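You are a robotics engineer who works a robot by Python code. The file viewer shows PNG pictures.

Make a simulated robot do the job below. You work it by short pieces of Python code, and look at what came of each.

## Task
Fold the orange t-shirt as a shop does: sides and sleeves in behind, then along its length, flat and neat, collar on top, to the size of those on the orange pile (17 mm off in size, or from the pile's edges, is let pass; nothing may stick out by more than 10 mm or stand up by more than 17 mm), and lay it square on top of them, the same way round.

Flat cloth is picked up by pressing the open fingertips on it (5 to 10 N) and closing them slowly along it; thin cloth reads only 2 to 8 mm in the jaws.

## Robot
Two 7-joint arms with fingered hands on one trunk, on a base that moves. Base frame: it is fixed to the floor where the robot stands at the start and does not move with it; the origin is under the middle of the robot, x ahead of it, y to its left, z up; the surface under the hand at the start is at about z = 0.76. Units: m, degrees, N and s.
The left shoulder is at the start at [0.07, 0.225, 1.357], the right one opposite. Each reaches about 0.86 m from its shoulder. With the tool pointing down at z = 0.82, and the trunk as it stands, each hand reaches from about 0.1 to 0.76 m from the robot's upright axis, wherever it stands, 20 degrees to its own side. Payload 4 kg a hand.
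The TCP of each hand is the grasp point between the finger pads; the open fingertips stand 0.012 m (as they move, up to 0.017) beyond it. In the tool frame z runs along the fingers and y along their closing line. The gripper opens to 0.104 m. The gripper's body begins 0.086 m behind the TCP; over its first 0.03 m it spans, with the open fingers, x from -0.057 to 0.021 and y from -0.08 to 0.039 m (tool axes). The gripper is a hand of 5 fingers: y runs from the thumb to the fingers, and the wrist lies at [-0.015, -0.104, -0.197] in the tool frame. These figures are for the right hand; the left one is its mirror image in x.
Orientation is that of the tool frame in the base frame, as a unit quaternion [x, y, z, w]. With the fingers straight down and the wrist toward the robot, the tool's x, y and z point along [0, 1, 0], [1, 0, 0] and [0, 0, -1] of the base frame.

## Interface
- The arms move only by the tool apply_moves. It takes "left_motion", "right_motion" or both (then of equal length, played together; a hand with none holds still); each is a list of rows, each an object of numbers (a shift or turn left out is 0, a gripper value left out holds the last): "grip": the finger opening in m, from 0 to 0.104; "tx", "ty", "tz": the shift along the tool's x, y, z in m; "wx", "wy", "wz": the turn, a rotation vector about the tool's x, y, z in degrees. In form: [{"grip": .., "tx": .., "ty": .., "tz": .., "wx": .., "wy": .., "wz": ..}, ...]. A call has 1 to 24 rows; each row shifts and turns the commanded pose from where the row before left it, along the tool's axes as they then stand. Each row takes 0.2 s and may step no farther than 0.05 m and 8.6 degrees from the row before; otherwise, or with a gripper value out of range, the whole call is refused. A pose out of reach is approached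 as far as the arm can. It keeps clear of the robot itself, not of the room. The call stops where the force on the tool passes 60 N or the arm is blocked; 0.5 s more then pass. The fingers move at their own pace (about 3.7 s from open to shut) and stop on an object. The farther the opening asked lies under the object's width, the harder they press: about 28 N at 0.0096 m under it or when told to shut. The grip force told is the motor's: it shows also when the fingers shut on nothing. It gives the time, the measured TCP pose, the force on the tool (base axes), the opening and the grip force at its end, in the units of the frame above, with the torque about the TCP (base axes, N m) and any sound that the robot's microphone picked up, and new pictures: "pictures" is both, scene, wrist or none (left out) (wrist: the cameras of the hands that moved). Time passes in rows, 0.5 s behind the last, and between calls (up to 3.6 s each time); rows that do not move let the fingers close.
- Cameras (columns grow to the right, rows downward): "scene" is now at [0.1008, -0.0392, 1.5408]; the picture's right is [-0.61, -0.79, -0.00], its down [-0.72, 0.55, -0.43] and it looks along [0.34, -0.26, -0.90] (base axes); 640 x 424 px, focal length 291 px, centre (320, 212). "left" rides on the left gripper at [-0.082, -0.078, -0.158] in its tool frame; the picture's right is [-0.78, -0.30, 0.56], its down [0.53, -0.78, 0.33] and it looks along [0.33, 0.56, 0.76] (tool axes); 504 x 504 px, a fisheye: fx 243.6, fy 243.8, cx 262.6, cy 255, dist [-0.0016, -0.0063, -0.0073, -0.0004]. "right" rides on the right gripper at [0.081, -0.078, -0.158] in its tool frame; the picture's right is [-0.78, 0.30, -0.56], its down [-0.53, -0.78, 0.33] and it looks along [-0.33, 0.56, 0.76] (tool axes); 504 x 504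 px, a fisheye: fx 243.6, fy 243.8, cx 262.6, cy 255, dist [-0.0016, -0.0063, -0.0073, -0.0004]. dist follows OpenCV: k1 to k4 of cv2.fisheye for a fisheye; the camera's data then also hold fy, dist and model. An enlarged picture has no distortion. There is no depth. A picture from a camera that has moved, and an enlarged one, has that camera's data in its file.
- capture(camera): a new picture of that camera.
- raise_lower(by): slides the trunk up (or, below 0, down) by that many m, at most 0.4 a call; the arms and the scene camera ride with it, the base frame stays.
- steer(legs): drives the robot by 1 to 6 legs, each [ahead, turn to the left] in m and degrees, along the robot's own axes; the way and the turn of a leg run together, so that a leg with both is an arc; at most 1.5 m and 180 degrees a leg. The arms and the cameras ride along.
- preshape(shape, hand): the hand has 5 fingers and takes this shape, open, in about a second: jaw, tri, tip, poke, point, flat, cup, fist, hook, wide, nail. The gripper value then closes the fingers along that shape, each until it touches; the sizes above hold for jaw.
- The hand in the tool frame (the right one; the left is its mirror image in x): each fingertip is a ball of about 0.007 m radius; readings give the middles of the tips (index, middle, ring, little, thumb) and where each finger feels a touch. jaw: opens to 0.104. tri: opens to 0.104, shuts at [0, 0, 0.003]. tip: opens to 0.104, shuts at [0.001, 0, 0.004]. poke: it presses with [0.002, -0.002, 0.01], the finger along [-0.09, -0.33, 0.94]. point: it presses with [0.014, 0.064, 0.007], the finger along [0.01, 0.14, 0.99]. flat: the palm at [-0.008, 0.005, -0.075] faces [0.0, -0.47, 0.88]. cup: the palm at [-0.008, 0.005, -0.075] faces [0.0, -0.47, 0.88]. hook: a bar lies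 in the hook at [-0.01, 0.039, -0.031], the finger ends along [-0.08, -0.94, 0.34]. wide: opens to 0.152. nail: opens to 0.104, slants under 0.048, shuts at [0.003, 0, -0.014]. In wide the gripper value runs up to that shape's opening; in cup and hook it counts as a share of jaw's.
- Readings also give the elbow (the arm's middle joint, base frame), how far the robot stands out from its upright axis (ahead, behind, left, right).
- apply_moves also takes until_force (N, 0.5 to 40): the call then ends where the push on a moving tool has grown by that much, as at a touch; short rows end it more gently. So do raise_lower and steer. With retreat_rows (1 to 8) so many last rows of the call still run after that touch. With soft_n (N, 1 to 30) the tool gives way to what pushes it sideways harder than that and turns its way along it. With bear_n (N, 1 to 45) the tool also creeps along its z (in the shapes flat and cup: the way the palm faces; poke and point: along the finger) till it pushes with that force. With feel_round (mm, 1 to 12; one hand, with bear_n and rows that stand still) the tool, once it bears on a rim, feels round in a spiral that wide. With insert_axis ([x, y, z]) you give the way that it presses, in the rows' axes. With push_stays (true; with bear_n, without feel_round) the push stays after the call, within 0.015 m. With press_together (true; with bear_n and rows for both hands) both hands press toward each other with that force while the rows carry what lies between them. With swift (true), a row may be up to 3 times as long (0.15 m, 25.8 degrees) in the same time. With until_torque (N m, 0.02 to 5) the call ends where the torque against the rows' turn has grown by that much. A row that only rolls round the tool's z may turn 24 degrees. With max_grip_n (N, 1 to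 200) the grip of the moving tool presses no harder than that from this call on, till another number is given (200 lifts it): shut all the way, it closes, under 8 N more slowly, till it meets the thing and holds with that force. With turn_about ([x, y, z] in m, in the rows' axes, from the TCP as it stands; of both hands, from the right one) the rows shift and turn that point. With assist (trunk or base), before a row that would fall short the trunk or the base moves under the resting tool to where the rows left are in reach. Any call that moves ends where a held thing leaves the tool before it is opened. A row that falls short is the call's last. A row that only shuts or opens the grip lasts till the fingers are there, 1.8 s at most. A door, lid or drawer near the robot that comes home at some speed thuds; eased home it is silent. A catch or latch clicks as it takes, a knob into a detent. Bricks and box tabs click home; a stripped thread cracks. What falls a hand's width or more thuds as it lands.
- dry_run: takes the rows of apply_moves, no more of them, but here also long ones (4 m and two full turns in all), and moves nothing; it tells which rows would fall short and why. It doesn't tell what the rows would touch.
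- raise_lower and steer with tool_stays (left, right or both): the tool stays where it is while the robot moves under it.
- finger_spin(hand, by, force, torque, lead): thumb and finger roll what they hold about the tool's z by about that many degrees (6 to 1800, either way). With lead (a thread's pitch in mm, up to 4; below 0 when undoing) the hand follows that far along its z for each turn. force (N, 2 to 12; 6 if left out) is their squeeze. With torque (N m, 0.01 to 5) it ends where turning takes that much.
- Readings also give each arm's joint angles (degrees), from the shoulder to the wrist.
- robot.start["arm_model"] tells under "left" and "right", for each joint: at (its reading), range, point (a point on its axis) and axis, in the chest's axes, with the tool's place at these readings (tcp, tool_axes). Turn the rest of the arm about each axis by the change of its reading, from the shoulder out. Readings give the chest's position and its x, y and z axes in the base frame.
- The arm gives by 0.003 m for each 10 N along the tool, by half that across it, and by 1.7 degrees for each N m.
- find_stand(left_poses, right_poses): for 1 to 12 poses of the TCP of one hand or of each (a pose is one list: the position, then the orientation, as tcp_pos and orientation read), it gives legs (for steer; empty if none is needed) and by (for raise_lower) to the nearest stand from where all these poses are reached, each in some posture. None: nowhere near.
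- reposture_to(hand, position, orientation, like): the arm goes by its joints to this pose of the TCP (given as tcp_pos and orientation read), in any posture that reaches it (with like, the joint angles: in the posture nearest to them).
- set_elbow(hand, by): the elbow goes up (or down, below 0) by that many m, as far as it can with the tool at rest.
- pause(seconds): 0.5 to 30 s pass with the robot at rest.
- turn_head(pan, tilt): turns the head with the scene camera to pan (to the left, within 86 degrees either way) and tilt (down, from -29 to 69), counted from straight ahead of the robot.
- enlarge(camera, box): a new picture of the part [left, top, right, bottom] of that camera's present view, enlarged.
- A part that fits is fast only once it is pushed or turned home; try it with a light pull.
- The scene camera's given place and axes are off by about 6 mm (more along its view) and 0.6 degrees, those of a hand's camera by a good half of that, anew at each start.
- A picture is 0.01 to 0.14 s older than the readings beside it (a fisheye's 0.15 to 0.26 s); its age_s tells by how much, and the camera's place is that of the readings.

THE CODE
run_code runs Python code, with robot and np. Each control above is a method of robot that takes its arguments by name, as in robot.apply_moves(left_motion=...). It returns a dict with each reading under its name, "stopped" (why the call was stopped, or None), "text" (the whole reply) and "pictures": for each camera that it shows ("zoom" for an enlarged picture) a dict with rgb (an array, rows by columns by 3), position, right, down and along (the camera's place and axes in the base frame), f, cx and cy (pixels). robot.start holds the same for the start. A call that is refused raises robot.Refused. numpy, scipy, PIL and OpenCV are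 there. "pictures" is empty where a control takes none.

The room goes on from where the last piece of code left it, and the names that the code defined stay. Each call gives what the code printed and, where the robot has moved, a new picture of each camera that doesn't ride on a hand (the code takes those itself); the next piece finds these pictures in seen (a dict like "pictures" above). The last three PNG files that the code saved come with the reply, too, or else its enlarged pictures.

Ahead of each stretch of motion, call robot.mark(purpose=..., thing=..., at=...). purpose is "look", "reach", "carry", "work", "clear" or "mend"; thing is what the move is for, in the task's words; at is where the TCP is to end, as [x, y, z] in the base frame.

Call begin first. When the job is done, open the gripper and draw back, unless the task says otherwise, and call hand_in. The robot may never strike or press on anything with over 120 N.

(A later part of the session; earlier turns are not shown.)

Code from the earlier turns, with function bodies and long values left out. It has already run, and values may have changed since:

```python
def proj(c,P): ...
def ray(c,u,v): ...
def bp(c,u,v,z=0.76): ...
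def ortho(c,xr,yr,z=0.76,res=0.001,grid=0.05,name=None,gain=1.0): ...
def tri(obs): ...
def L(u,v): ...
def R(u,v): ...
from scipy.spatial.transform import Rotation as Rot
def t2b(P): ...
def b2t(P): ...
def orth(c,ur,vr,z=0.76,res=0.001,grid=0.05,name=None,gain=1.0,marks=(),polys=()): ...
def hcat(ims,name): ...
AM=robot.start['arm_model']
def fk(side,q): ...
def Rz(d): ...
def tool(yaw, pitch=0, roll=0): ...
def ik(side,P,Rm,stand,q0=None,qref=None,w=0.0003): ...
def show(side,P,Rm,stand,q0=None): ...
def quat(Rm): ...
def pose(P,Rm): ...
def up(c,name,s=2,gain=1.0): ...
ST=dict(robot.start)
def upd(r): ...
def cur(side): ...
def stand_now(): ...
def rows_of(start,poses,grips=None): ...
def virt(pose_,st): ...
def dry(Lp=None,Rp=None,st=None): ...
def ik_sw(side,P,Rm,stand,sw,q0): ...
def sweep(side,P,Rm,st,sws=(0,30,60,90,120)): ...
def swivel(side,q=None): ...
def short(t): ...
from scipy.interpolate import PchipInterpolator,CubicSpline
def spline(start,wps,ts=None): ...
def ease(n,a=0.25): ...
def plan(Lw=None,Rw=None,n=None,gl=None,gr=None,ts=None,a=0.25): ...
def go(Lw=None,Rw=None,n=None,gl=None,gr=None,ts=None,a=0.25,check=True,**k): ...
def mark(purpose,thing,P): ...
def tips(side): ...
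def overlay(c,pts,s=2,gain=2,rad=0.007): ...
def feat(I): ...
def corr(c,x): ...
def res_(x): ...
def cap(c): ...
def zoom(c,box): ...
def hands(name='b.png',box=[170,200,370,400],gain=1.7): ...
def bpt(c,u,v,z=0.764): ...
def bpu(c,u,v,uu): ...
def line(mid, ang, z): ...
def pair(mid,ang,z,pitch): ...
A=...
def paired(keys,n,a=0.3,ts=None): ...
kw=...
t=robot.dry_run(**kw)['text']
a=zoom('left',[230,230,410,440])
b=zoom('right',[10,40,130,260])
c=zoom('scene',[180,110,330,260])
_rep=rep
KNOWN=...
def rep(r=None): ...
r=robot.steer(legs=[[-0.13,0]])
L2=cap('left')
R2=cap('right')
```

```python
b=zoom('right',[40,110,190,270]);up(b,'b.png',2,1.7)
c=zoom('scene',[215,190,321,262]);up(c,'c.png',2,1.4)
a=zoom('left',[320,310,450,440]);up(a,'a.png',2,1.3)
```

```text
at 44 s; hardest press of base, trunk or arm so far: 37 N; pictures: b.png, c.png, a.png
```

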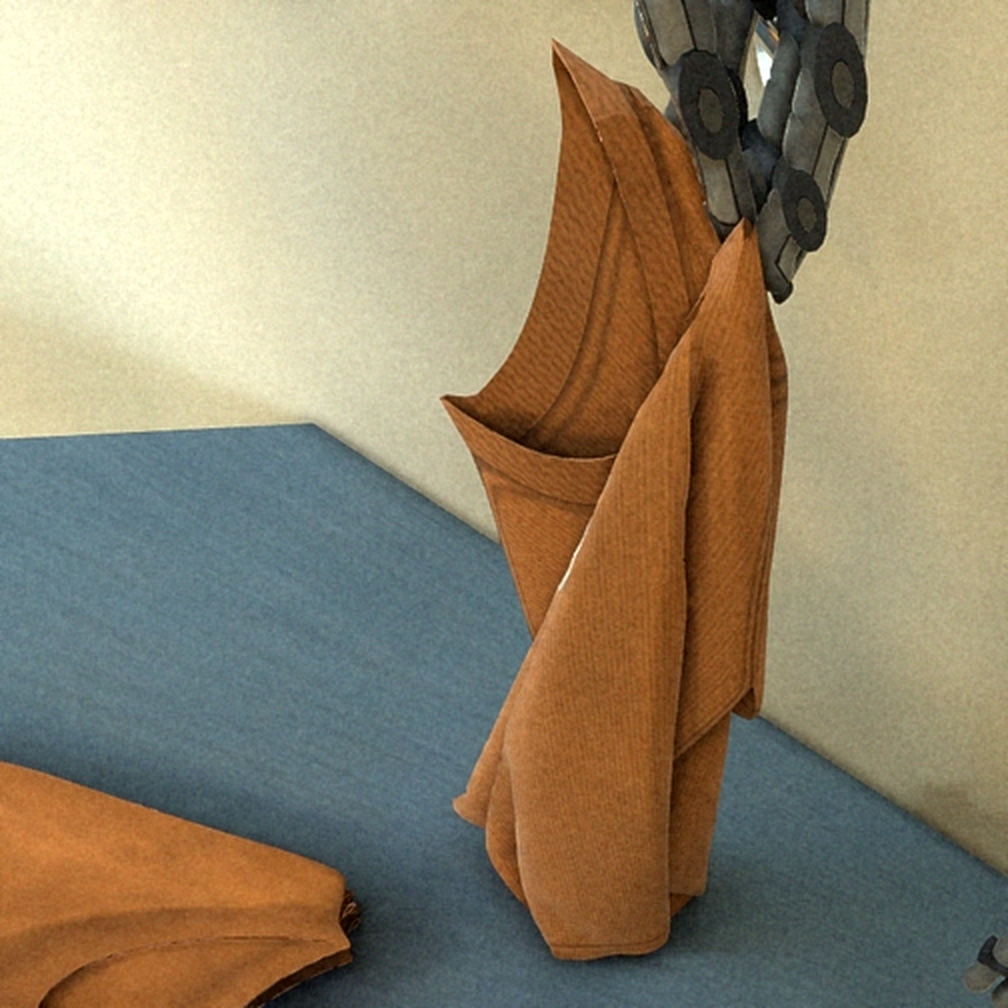

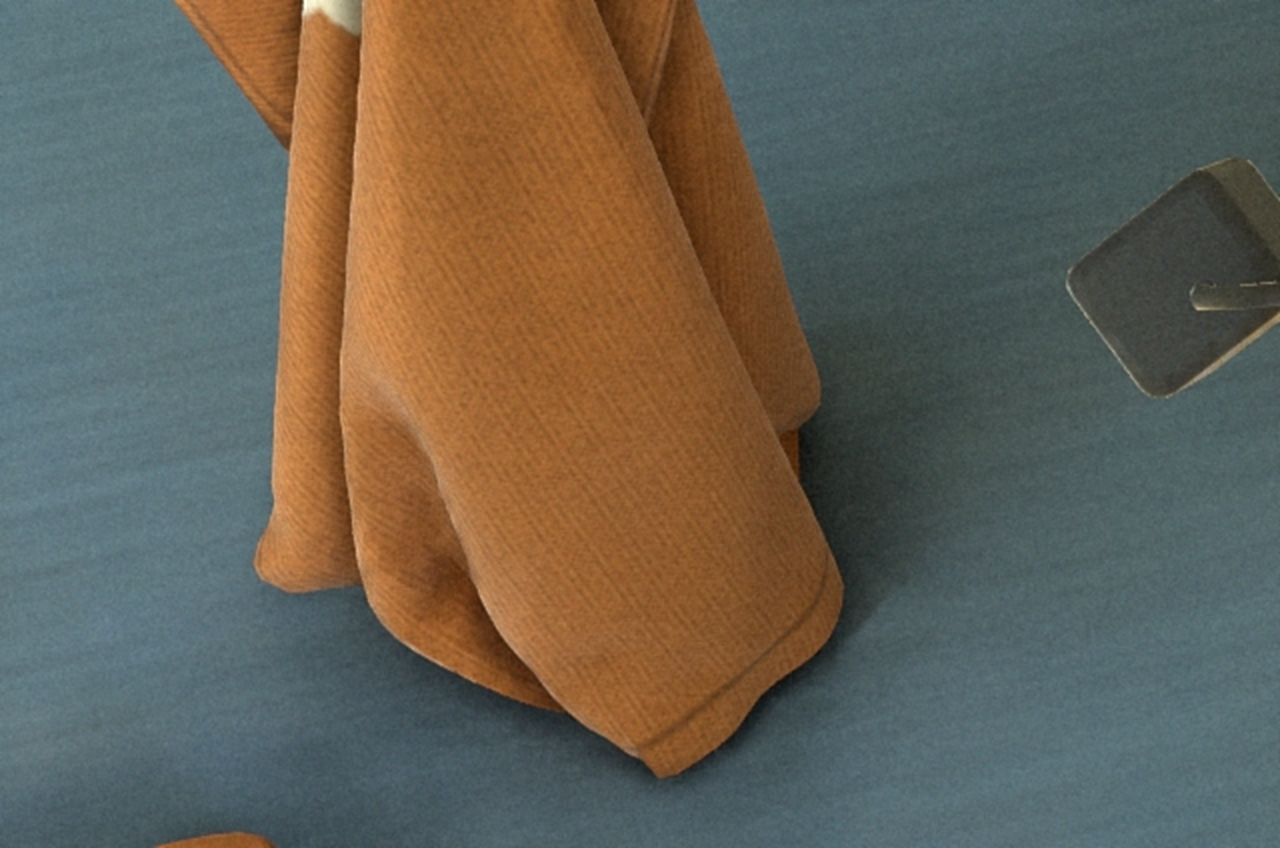

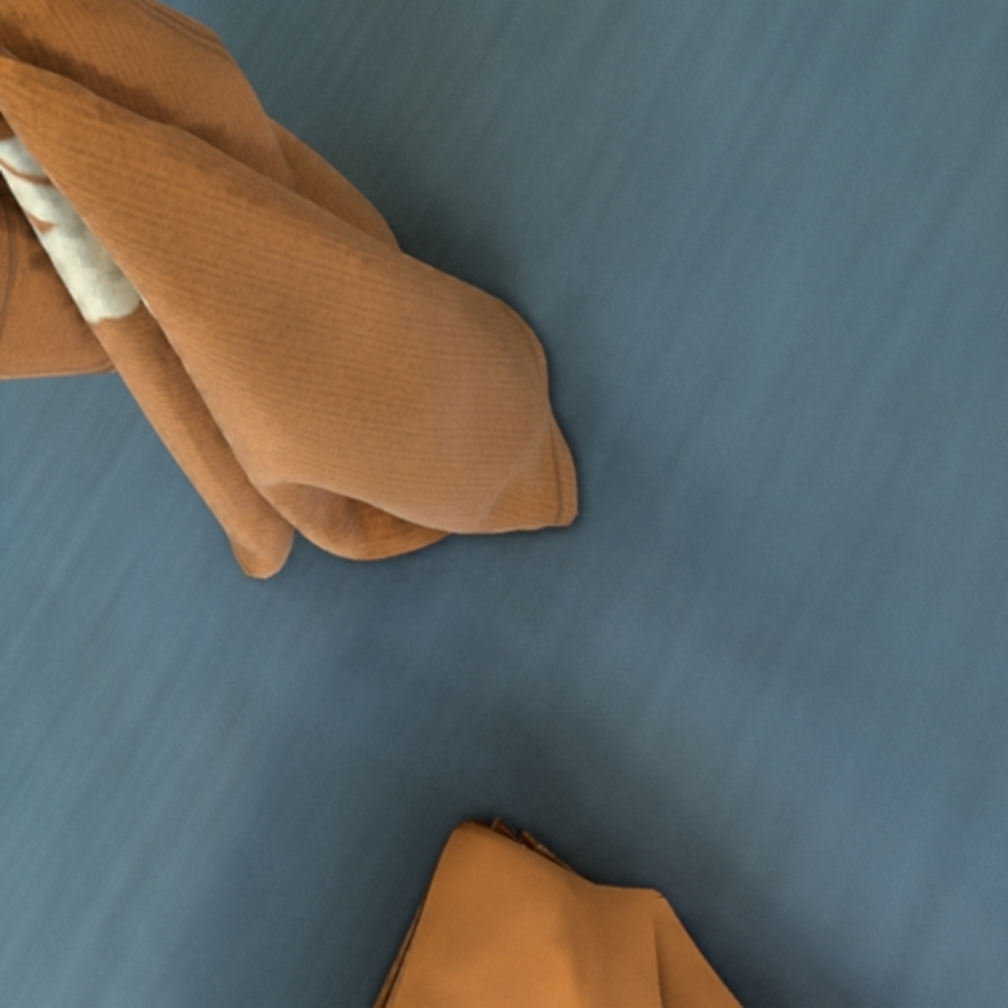

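```python
def jac(side,q):
    m=AM[side];dq=np.radians(np.array(q)-np.array(m['at']));Rm=np.eye(3);t=np.zeros(3);ax=[];pts=[]
    for i in range(7):
        a=np.array(m['axis'][i]);a/=np.linalg.norm(a);c=np.array(m['point'][i]);pts.append(Rm@c+t);ax.append(Rm@a)
        Ri=Rot.from_rotvec(a*dq[i]).as_matrix();t=Rm@(c-Ri@c)+t;Rm=Rm@Ri
    P=Rm@np.array(m['tcp'])+t;J=np.array([np.r_[np.cross(a,P-c),a] for a,c in zip(ax,pts)]).T
    return P,Rm@np.array(m['tool_axes']).T,J,pts
def sim(side,q,poses,stands,W=np.ones(7)):
    q=np.array(q,float);els=[]
    for (P,Rm),st in zip(poses,stands):
        C=Rz(st[2]);o=np.array([st[0],st[1],st[3]]);Pc=C.T@(np.array(P)-o);Rc=C.T@Rm
        for _ in range(6):
            pp,RR,J,pts=jac(side,q);e=np.r_[Pc-pp,Rot.from_matrix(Rc@RR.T).as_rotvec()]
            JW=J*W;q=q+np.degrees(W*(JW.T@np.linalg.solve(JW@JW.T+1e-5*np.eye(6),e)))
        els.append(C@pts[3]+o)
    return q,np.array(els)
def lin(a,b,n=12):
    f=spline(a,[b]);return [f(s) for s in np.linspace(0,1,n+1)[1:]]
def stl(a,b,n=12):return [np.array(a)+(np.array(b)-a)*s for s in np.linspace(0,1,n+1)[1:]]
A0=(0.025,-0.016,-36.85,1.2);A1=(0.025,-0.016,-36.85,1.32)
tests=[([-25.2,33.5,33.6,125.4,46.8,-75,-3.4],lin((np.array([.4923,-.2827,1.011]),tool(19.9)),([.46,-.2,1.0],tool(-3))),[(0,0,19.9,1.357)]*12,[-19,19,14,138,9,-87,24]),
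([-19,19,14,138,9,-87,24],[([.46,-.2,1.0],tool(-3))]*12,stl((0,0,19.9,1.357),(0,0,-5.1,1.357)),[7,11,-17,122,2,-90,18]),
([7,11,-17,122,2,-90,18],[([.46,-.2,1.0],tool(-3))]*12,stl((0,0,-5.1,1.357),(0,0,-30.9,1.357)),[21,-6,-37,101,1,-84,12]),
([21,-6,-37,101,1,-84,12],lin((np.array([.46,-.2657,.843]),tool(-9.7)),([.36,-.23,.792],tool(-50))),[A0]*12,[10,-1,-55,109,-27,-100,61]),
([9,-1,-56,106,-29,-95,64],lin((np.array([.365,-.2245,.772]),tool(-50)),([.366,-.219,.846],tool(-50))),[A0]*12,[20,-2,-60,113,-20,-112,64]),
([19,-2,-60,113,-20,-112,64],lin((np.array([.366,-.219,.964]),tool(-50)),([.475,-.312,1.133],tool(-15,19))),[A1]*12,[44,11,-48,116,12,-88,37]),
([44,11,-48,116,12,-88,37],lin((np.array([.475,-.312,1.133]),tool(-15,19)),([.52,-.24,1.02],tool(-10,10))),[A1]*12,[43,3,-59,97,10,-77,40])]
for q0,ps,ss,q1 in tests:
    q,el=sim('right',q0,ps,ss);print(np.round(q),q1,'sw pred %.0f real %.0f start %.0f'%(swivel('right',q),swivel('right',q1),swivel('right',q0)),el[:,1].min().round(3))
print(swivel('right'))
print(b2t(tri([(b,553/2,958/2),(c,663/2,778/2),(a,574/2,524/2)])[0]),b2t(tri([(b,668/2,935/2),(c,843/2,595/2),(a,541/2,345/2)])[0]))
```

```text
[-19.  19.  14. 138.   9. -87.  24.] [-19, 19, 14, 138, 9, -87, 24] sw pred 28 real 28 start 47 -0.396
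[  7.  11. -17. 122.   2. -90.  19.] [7, 11, -17, 122, 2, -90, 18] sw pred 15 real 14 start 28 -0.319
[ 21.  -6. -37. 100.   1. -84.  12.] [21, -6, -37, 101, 1, -84, 12] sw pred 9 real 8 start 14 -0.29
[ -1. -10. -45. 109. -38. -91.  48.] [10, -1, -55, 109, -27, -100, 61] sw pred -9 real 9 start 8 -0.273
[  13.   -5.  -55.  113.  -28. -108.   56.] [20, -2, -60, 113, -20, -112, 64] sw pred 8 real 18 start 8 -0.258
[ 41.   8. -45. 116.  10. -89.  33.] [44, 11, -48, 116, 12, -88, 37] sw pred 33 real 38 start 17 -0.401
[ 41.   2. -57.  97.   9. -78.  37.] [43, 3, -59, 97, 10, -77, 40] sw pred 36 real 39 start 38 -0.415
39.00539825762234
[0.5166 0.039  0.7617] [ 0.5432 -0.014   0.7941]
at 44 s; hardest press of base, trunk or arm so far: 37 N; pictures: none, as the robot has not moved
```

```python
def poses_of(start,rows):
    P,Rm=start;out=[]
    for w in rows:
        P=P+Rm@np.array([w.get('tx',0),w.get('ty',0),w.get('tz',0)]);Rm=Rm@Rot.from_rotvec(np.radians([w.get('wx',0),w.get('wy',0),w.get('wz',0)])).as_matrix();out.append((P,Rm))
    return out
def wallcheck(kw,quiet=False):
    if 'right_motion' not in kw:return True
    ps=poses_of(cur('right'),kw['right_motion']);q,el=sim('right',ST['right_joint angles'],ps,[stand_now()]*len(ps))
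    wv=min((P+Rm@np.array([-0.015,-0.104,-0.197]))[1] for P,Rm in ps)
    if not quiet:print('  pred elbow min v %.3f z %.3f, wrist min v %.3f'%(el[:,1].min(),el[:,2].min(),wv),np.round(q))
    return el[:,1].min()>-0.375 and wv>-0.405
def run(kw,check=True,**k):
    if check:
        t=robot.dry_run(**kw)['text']
        if 'every row is in reach' not in t:raise RuntimeError(str(short(t)))
        if not wallcheck(kw):raise RuntimeError('wall')
    r=robot.apply_moves(**kw,**k);rep(r);return r
def go(Lw=None,Rw=None,n=None,gl=None,gr=None,ts=None,a=0.25,check=True,**k):
    return run(plan(Lw,Rw,n,gl,gr,ts,a),check,**k)
s0=stand_now();s1=(s0[0],s0[1],0,s0[3])
q,el=sim('right',ST['right_joint angles'],[cur('right')]*12,stl(s0,s1));print(np.round(q),el[:,1].min())
assert el[:,1].min()>-0.375
mark('mend','orange t-shirt',[0.60,0.03,1.23])
r=robot.steer(legs=[[0,37]],tool_stays='both');rep(r)
r=go([([0.60,0.025,1.235],tool(-50,30))],None,n=10,a=0.4)
r=robot.turn_head(pan=-8,tilt=50);rep(r)
L2=cap('left');R2=cap('right');hcat([up(L2,None,1.6,1.5),up(R2,None,1.6,1.5)],'b.png')
```

```text
[ 21.  44. -35. 129.  10. -87.  57.] -0.3822461190113051
Traceback (most recent call last):
  File "code32", line 23, in <module>
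    assert el[:,1].min()>-0.375
           ^^^^^^^^^^^^^^^^^^^^
AssertionError
at 44 s; hardest press of base, trunk or arm so far: 37 N; pictures: none, as the robot has not moved
```

```python
print(tool(0,0,60)[:,2],tool(0,0,60)[:,0])
for yw,pt,rl,P in[(0,10,45,[0.47,-0.13,0.90]),(-10,20,50,[0.46,-0.12,0.90]),(-10,10,30,[0.45,-0.13,0.90]),(-20,10,60,[0.45,-0.12,0.92])]:
    ps=lin(cur('right'),(P,tool(yw,pt,rl)));q,el=sim('right',ST['right_joint angles'],ps,[s0]*12)
    q2,el2=sim('right',q,[ps[-1]]*12,stl(s0,s1))
    print(yw,pt,rl,np.round(q),el[:,1].min().round(3),np.round(q2),el2[:,1].min().round(3),el2[-1])
```

```text
[ 0.     0.866 -0.5  ] [0.    0.5   0.866]
0 10 45 [ 41.  -4. -47.  47.  87. -42. -23.] -0.3 [ 11.  41. -29.  89.  85. -25.   2.] -0.374 [ 0.0562 -0.3741  1.0748]
-10 20 50 [ 35.   3. -57.  58. 109. -22. -35.] -0.314 [  4.  42. -32.  92. 112.  -3. -26.] -0.374 [ 0.0265 -0.3739  1.0686]
-10 10 30 [ 35.   4. -56.  72.  38. -36.  28.] -0.298 [  4.  38. -25. 105.  22. -37.  54.] -0.358 [ 0.0251 -0.3583  1.0561]
-20 10 60 [ 32.   7. -57.  67.  91. -18.  -1.] -0.298 [ -3.  37. -22.  98.  56.  -9.  38.] -0.354 [-0.0059 -0.3544  1.051 ]
at 44 s; hardest press of base, trunk or arm so far: 37 N; pictures: none, as the robot has not moved
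```

```python
mark('mend','orange t-shirt',[0.60,0.025,1.235])
r=go([([0.60,0.025,1.235],tool(-50,28))],[([0.44,-0.14,0.91],tool(-12,10,25))],n=11,a=0.4)
q,el=sim('right',ST['right_joint angles'],[cur('right')]*12,stl(s0,s1));print(np.round(q),el[:,1].min())
assert el[:,1].min()>-0.375
r=robot.steer(legs=[[0,37]],tool_stays='both');rep(r)
r=robot.turn_head(pan=-10,tilt=50);rep(r)
L2=cap('left');R2=cap('right');hcat([up(L2,None,1.6,1.5),up(R2,None,1.6,1.5)],'b.png')
```

```text
pred elbow min v -0.299 z 1.051, wrist min v -0.207 [ 33.   5. -56.  79.  26. -43.  36.]
t 46.2 stopped: None stand [ -0.08    0.062 -36.793   1.32 ]
  l [0.5997 0.0251 1.2349] yaw -49.7 tilt 27.9 w 0.0025 gf 27.8 F [0.  2.3 0.8] elb [0.339 0.44  1.302] q [ 42.  85. -32. 114.  70. -38.  23.]
  r [ 0.4401 -0.14    0.9104] yaw -12.1 tilt 27.1 w 0.0594 gf 0.2 F [-0.6 -0.5  2. ] elb [-0.012 -0.28   1.049] q [ 33.   4. -55.  79.  26. -43.  35.]
  !! hardest press of base, trunk or arm so far: 37 N
[  2.  38. -25. 110.  14. -44.  59.] -0.36132284550228766
t 52.5 stopped: None stand [-0.08   0.062  1.019  1.32 ]
  l [0.6004 0.0346 1.2352] yaw -49.1 tilt 28.2 w 0.0025 gf 28.0 F [-0.4  1.2  0.7] elb [0.289 0.381 1.227] q [ 71.  18. -51.  80.  64. -52.  -1.]
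  r [ 0.4427 -0.1326  0.9104] yaw -11.2 tilt 27.0 w 0.0594 gf 0.0 F [0.5 1.6 0.5] elb [ 0.027 -0.363  1.06 ] q [  3.  39. -25. 111.  14. -44.  60.]
  !! hardest press of base, trunk or arm so far: 37 N
t 53.8 stopped: None stand [-0.08   0.062  0.996  1.32 ]
  l [0.6004 0.0342 1.235 ] yaw -49.1 tilt 28.2 w 0.0025 gf 28.4 F [-0.5  1.2  0.5] elb [0.29  0.38  1.227] q [ 71.  18. -51.  80.  64. -52.  -1.]
  r [ 0.4427 -0.1327  0.9104] yaw -11.2 tilt 27.0 w 0.0594 gf 0.0 F [0.5 1.6 0.4] elb [ 0.027 -0.363  1.06 ] q [  3.  39. -25. 111.  14. -44.  60.]
  !! hardest press of base, trunk or arm so far: 37 N
at 54 s; hardest press of base, trunk or arm so far: 37 N; pictures: scene, b.png
```

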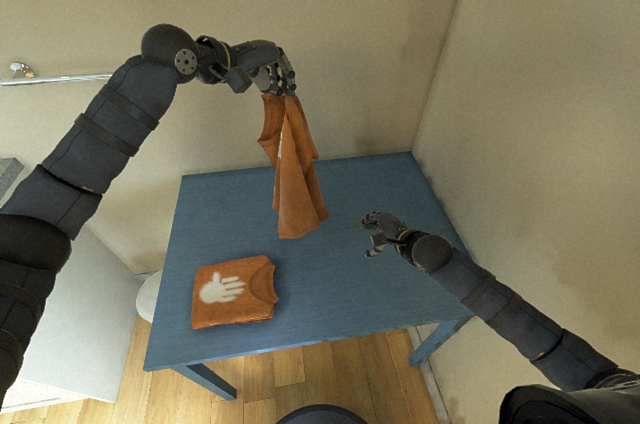

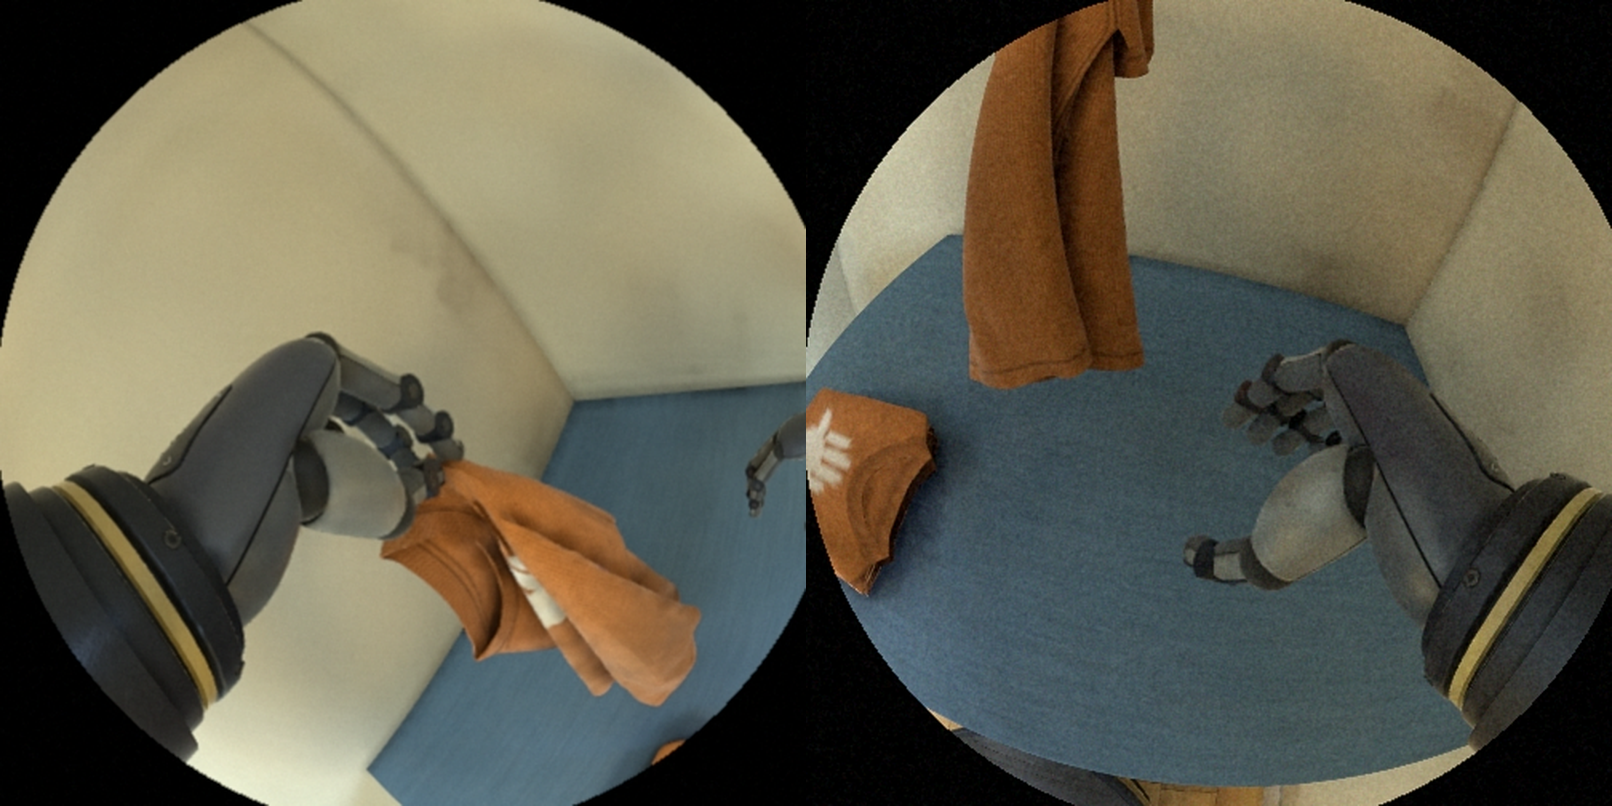

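```python
b=zoom('right',[85,130,225,260]);up(b,'b.png',2,1.7)
c=zoom('scene',[250,175,356,245]);up(c,'c.png',2,1.4)
b2=zoom('right',[100,0,240,140]);a=zoom('left',[340,320,460,450]);hcat([up(b2,None,1.6,1.8),up(a,None,1.6,1.3)],'a.png')
```

```text
at 54 s; hardest press of base, trunk or arm so far: 37 N; pictures: b.png, c.png, a.png
```

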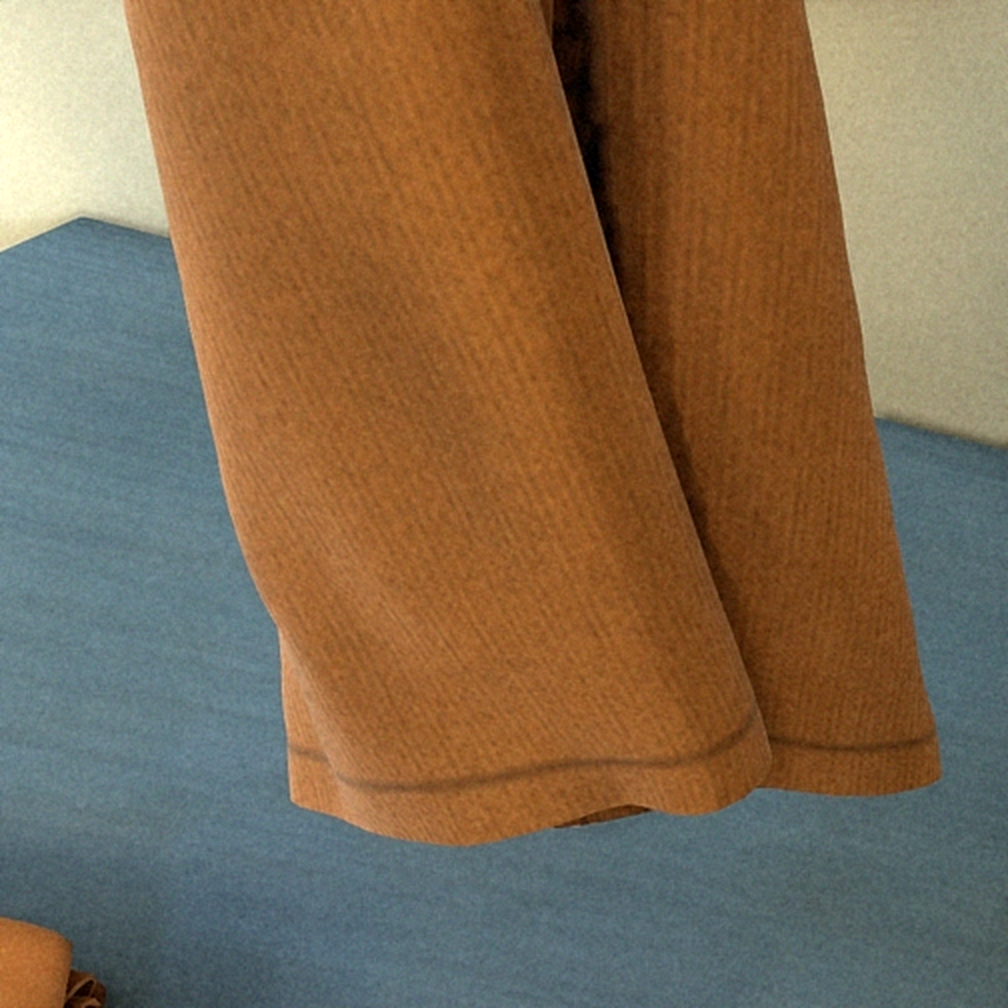

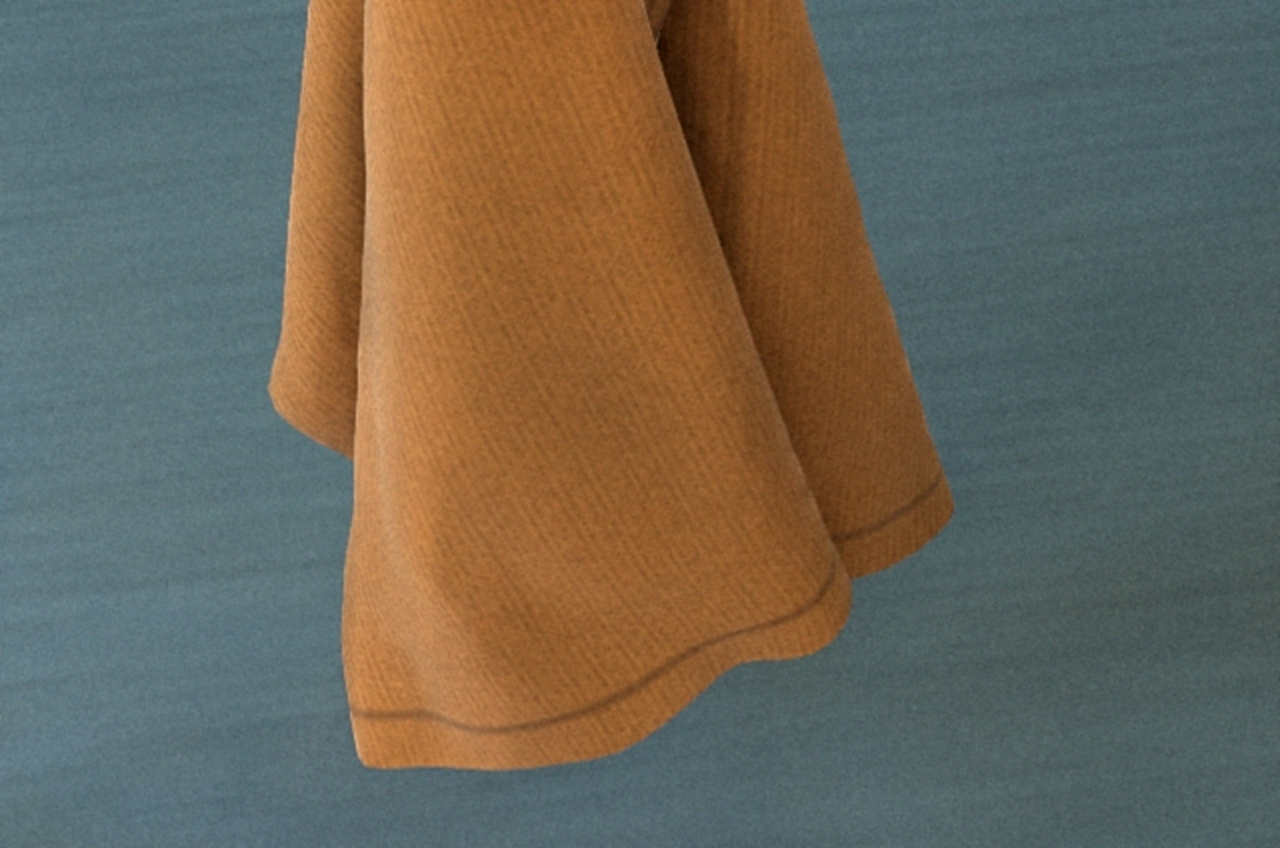

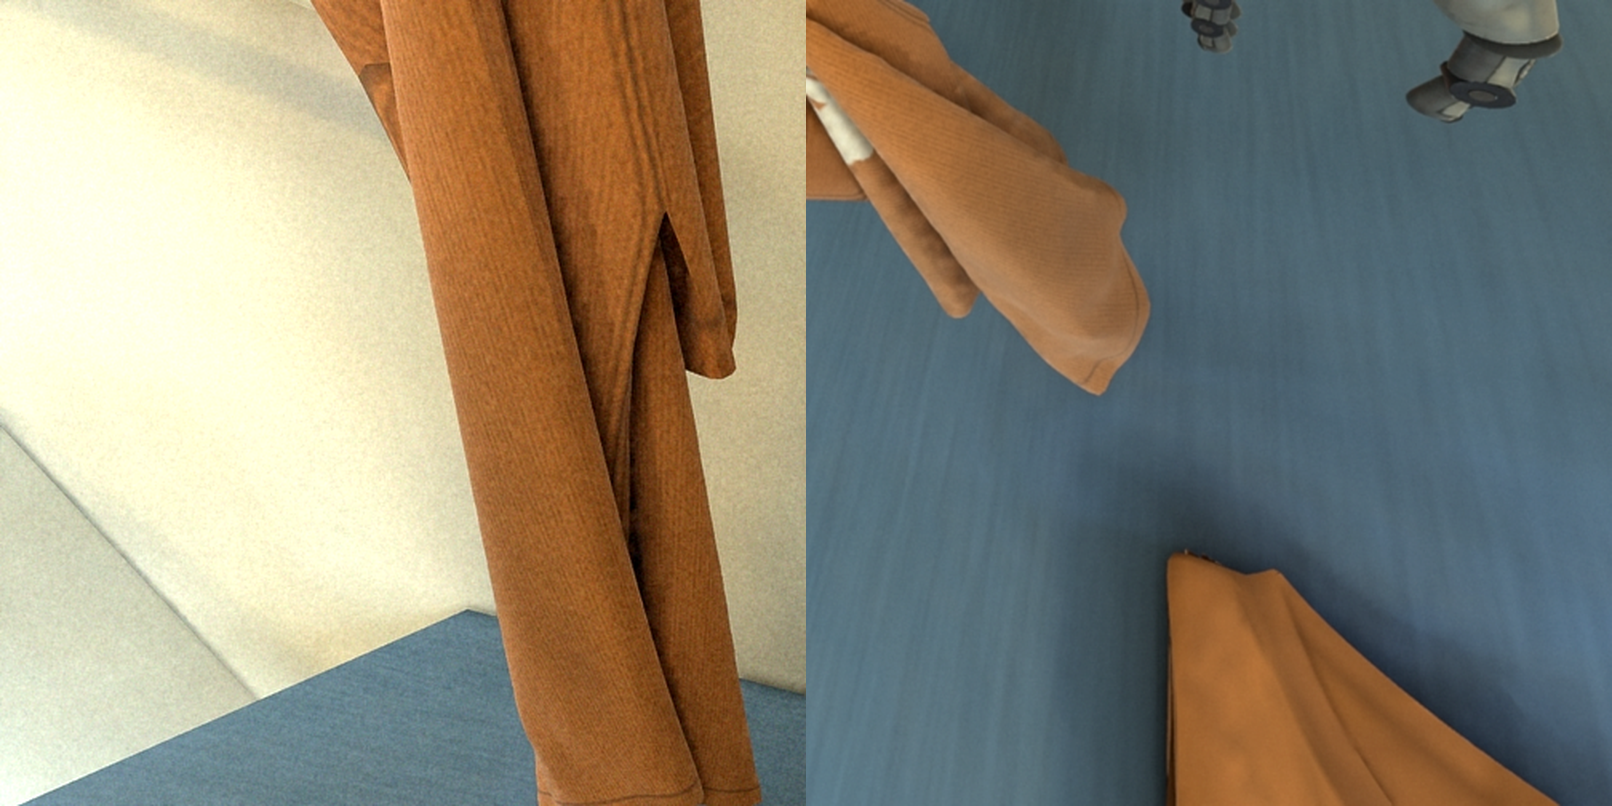

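```python
def T(*o):
    P,e=tri(o);P=b2t(P);return P,np.round(np.linalg.norm(P-cur('left')[0]),3),e
print('front roll',T((b,770/2,770/2),(c,848/2,605/2)))
print('back roll',T((b,940/2,780/2),(c,953/2,515/2)))
print('left end',T((b,292/2,800/2),(c,365/2,765/2),(a,(1100-806)/1.6,393/1.6)))
d=zoom('scene',[240,80,360,185]);up(d,'a.png',2,1.5)
e=zoom('left',[230,250,420,420]);up(e,'b.png',2,1.4)
```

```text
front roll (array([ 0.5336, -0.0309,  0.8766]), np.float64(0.37), [[-3.8, 4.8], [1.8, -5.7]])
back roll (array([ 0.5778, -0.0641,  0.8462]), np.float64(0.402), [[-1.5, 1.4], [1.0, -1.9]])
left end (array([0.5339, 0.0875, 0.8329]), np.float64(0.411), [[-1.7, 1.2], [-1.4, -0.3], [-0.6, -1.8]])
at 54 s; hardest press of base, trunk or arm so far: 37 N; pictures: a.png, b.png
```

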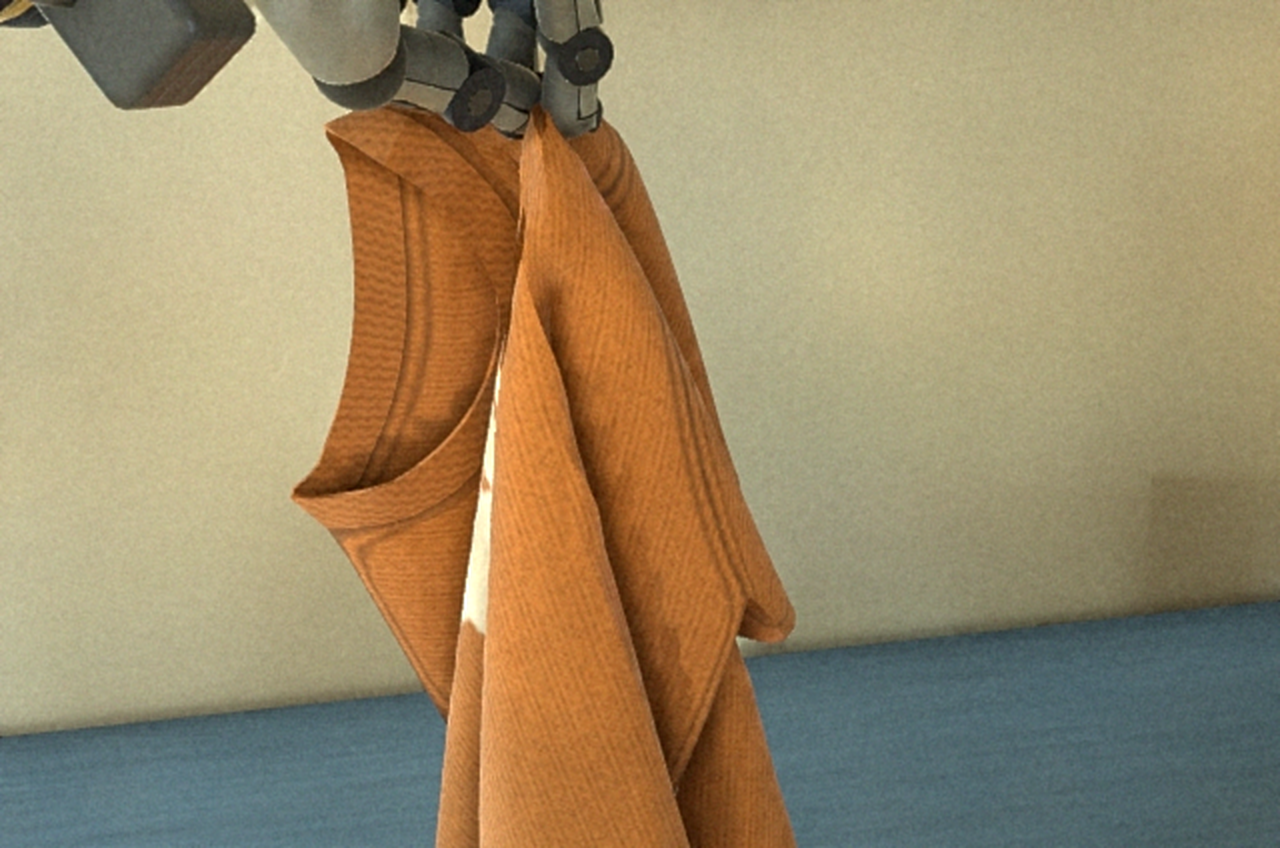

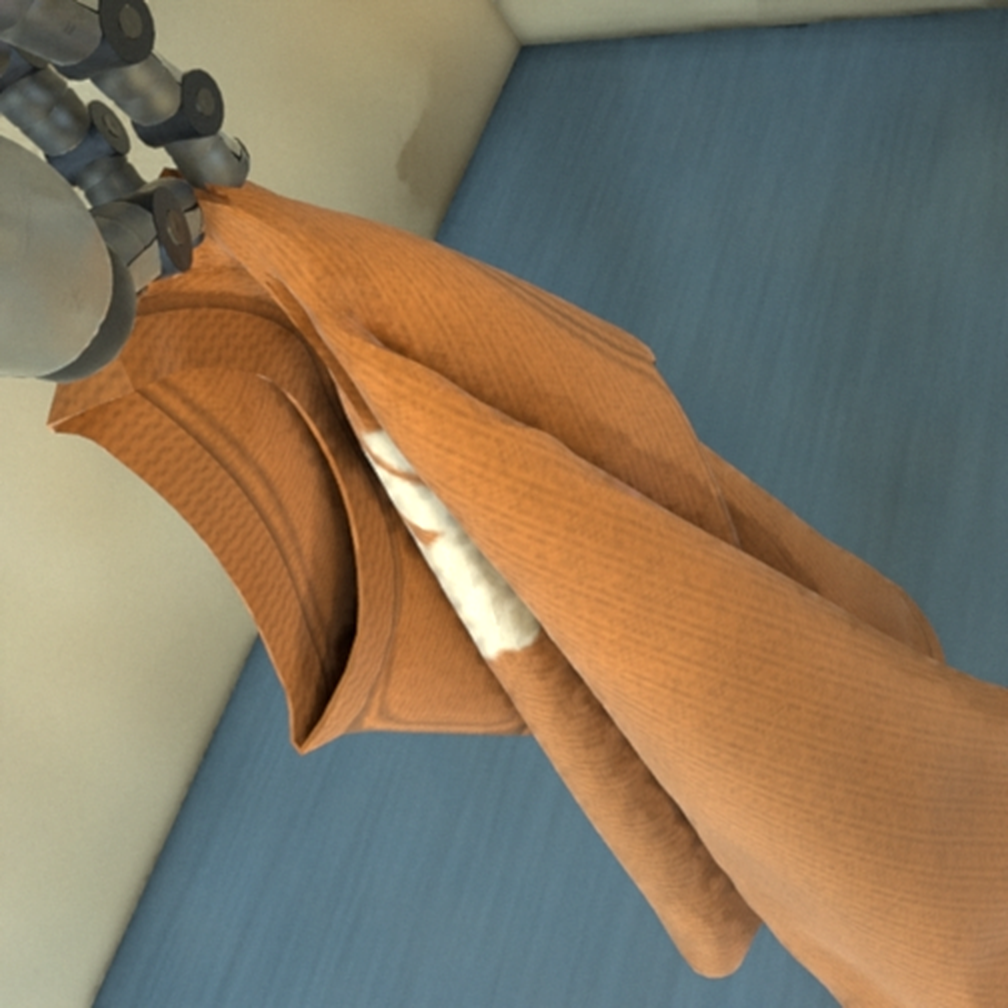

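```python
print('armpit',T((d,745/2,597/2),(b2,666/1.6,213/1.6)))
print('armpit3',T((d,745/2,597/2),(b2,666/1.6,213/1.6),(e,655/2,362/2)))
print('cuff',T((d,785/2,638/2),(b2,725/1.6,377/1.6)))
print('seam low',T((d,680/2,780/2),(b2,627/1.6,400/1.6)))
f=zoom('right',[150,0,250,75]);up(f,'a.png',2,1.8)
# side view of the silhouettes
for nm,cc,uv in[('scene sleeve edge',d,(795,620)),('scene sleeve top',d,(625,145)),('scene backroll',d,(742,650))]:
    print(nm,[np.round(bpu(cc,uv[0]/2,uv[1]/2,uu),3) for uu in(0.58,0.61,0.64)])
```

```text
armpit (array([ 0.5651, -0.0183,  1.102 ]), np.float64(0.147), [[0.5, -0.3], [-0.6, 0.2]])
armpit3 (array([ 0.565 , -0.018 ,  1.1018]), np.float64(0.147), [[-0.0, 0.2], [-1.3, 0.6], [-0.4, -1.6]])
cuff (array([ 0.5822, -0.0323,  1.0714]), np.float64(0.178), [[0.7, -0.4], [-0.7, 0.2]])
seam low (array([ 0.5491, -0.0001,  1.0548]), np.float64(0.191), [[7.6, -7.4], [-9.4, 4.4]])
scene sleeve edge [array([ 0.58 , -0.035,  1.079]), array([ 0.61 , -0.039,  1.054]), array([ 0.64 , -0.044,  1.029])]
scene sleeve top [array([0.58 , 0.007, 1.232]), array([0.61 , 0.005, 1.215]), array([0.64 , 0.002, 1.199])]
scene backroll [array([ 0.58 , -0.019,  1.07 ]), array([ 0.61 , -0.022,  1.044]), array([ 0.64 , -0.026,  1.019])]
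at 54 s; hardest press of base, trunk or arm so far: 37 N; pictures: a.png
```

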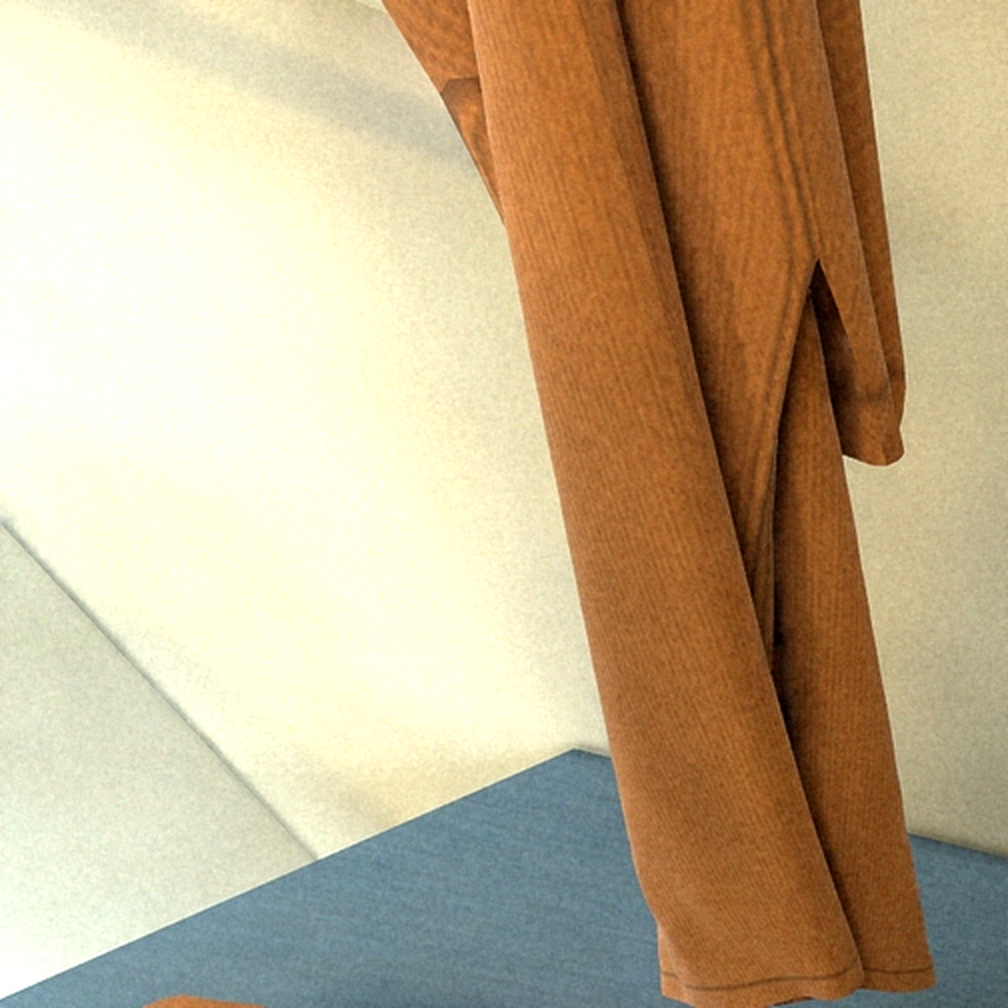

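```python
RG=tool(-34,0,60);PG=np.array([0.576,-0.016,1.088]);zg=RG[:,2]
mark('mend','orange t-shirt',PG)
r=go(None,[([0.50,-0.11,1.06],tool(-28,4,50)),(PG-zg*0.045,RG)],gr=0.05,n=10)
R2=cap('right');f=zoom('right',[150,170,350,380]);d=zoom('scene',[250,90,400,220])
hcat([overlay(f,[PG],1.7,1.6,0.003),overlay(d,[PG],2,1.4,0.003)],'a.png')
```

```text
pred elbow min v -0.365 z 1.034, wrist min v -0.210 [ 22.  18. -18. 111.  14. -60.  84.]
t 56.3 stopped: None stand [-0.08   0.062  0.996  1.32 ]
  l [0.6004 0.0342 1.2351] yaw -49.1 tilt 28.2 w 0.0025 gf 28.0 F [-1.2  1.5  0.1] elb [0.29  0.38  1.227] q [ 71.  18. -51.  80.  64. -52.  -1.]
  r [ 0.5543 -0.0486  1.1106] yaw -33.9 tilt 60.1 w 0.0501 gf 0.1 F [-1.  -2.9  0.3] elb [ 0.131 -0.255  1.033] q [ 22.  18. -17. 111.  14. -60.  83.]
  !! hardest press of base, trunk or arm so far: 37 N
at 56 s; hardest press of base, trunk or arm so far: 37 N; pictures: scene
```

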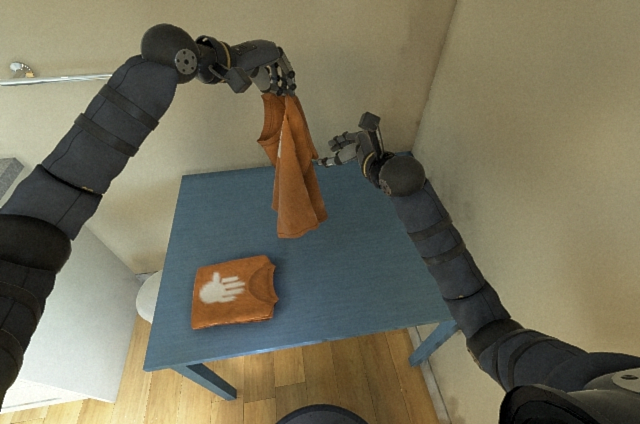

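View /workdir/runs/start0/a.png

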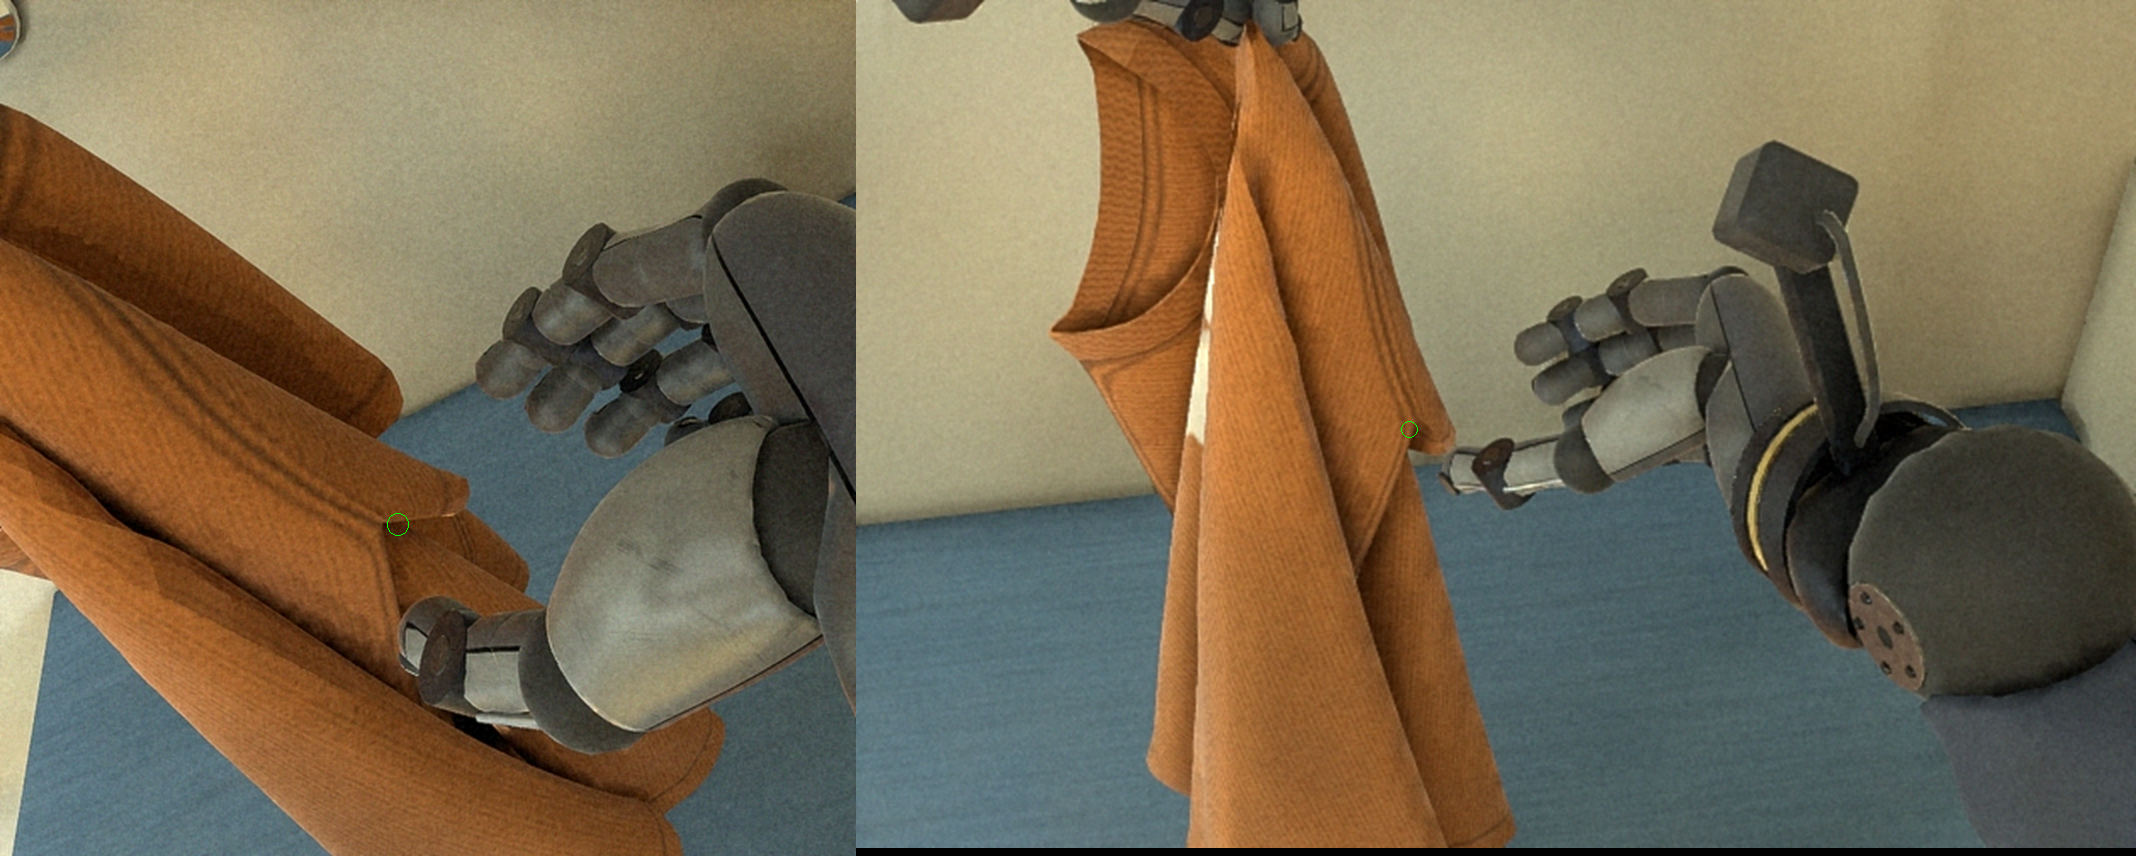

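```python
PG=np.array([0.577,-0.011,1.102])
mark('mend','orange t-shirt',PG)
r=go(None,[(PG,RG)],n=4)
r=robot.apply_moves(right_motion=[dict(grip=0.0)]);rep(r)
f=zoom('right',[150,170,350,380]);up(f,'c.png',1.5,1.6)
if ST['right_width']>0.001:
    r=go(None,[([0.545,-0.04,1.125],tool(-36,0,58)),([0.515,-0.06,1.17],tool(-40,0,55))],n=7)
R2=cap('right');d=zoom('scene',[220,70,420,260]);hcat([up(R2,None,1.7,1.6),up(d,None,2,1.4)],'a.png')
```

```text
pred elbow min v -0.249 z 1.033, wrist min v -0.132 [ 25.  12. -21. 105.   9. -58.  84.]
t 57.6 stopped: None stand [-0.08   0.062  1.001  1.32 ]
  l [0.6005 0.0343 1.2351] yaw -49.1 tilt 28.2 w 0.0025 gf 28.3 F [-1.2  1.6  0.5] elb [0.29  0.38  1.227] q [ 71.  18. -51.  80.  64. -52.  -1.]
  r [ 0.5775 -0.0109  1.1015] yaw -33.9 tilt 59.9 w 0.0501 gf 0.0 F [-0.7 -2.3  1.6] elb [ 0.149 -0.221  1.034] q [ 25.  12. -20. 105.   9. -58.  84.]
  !! hardest press of base, trunk or arm so far: 37 N
t 60.5 stopped: None stand [-0.08   0.062  1.001  1.32 ]
  l [0.6004 0.0343 1.235 ] yaw -49.1 tilt 28.2 w 0.0025 gf 28.0 F [-1.4  1.7  0.4] elb [0.29  0.38  1.227] q [ 71.  18. -51.  80.  64. -52.  -1.]
  r [ 0.5768 -0.0107  1.1022] yaw -33.9 tilt 59.9 w 0.0 gf 27.4 F [ 0.4 -2.7  2. ] elb [ 0.149 -0.22   1.034] q [ 25.  12. -20. 105.   8. -58.  84.]
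  !! hardest press of base, trunk or arm so far: 37 N
at 61 s; hardest press of base, trunk or arm so far: 37 N; pictures: scene, c.png
```

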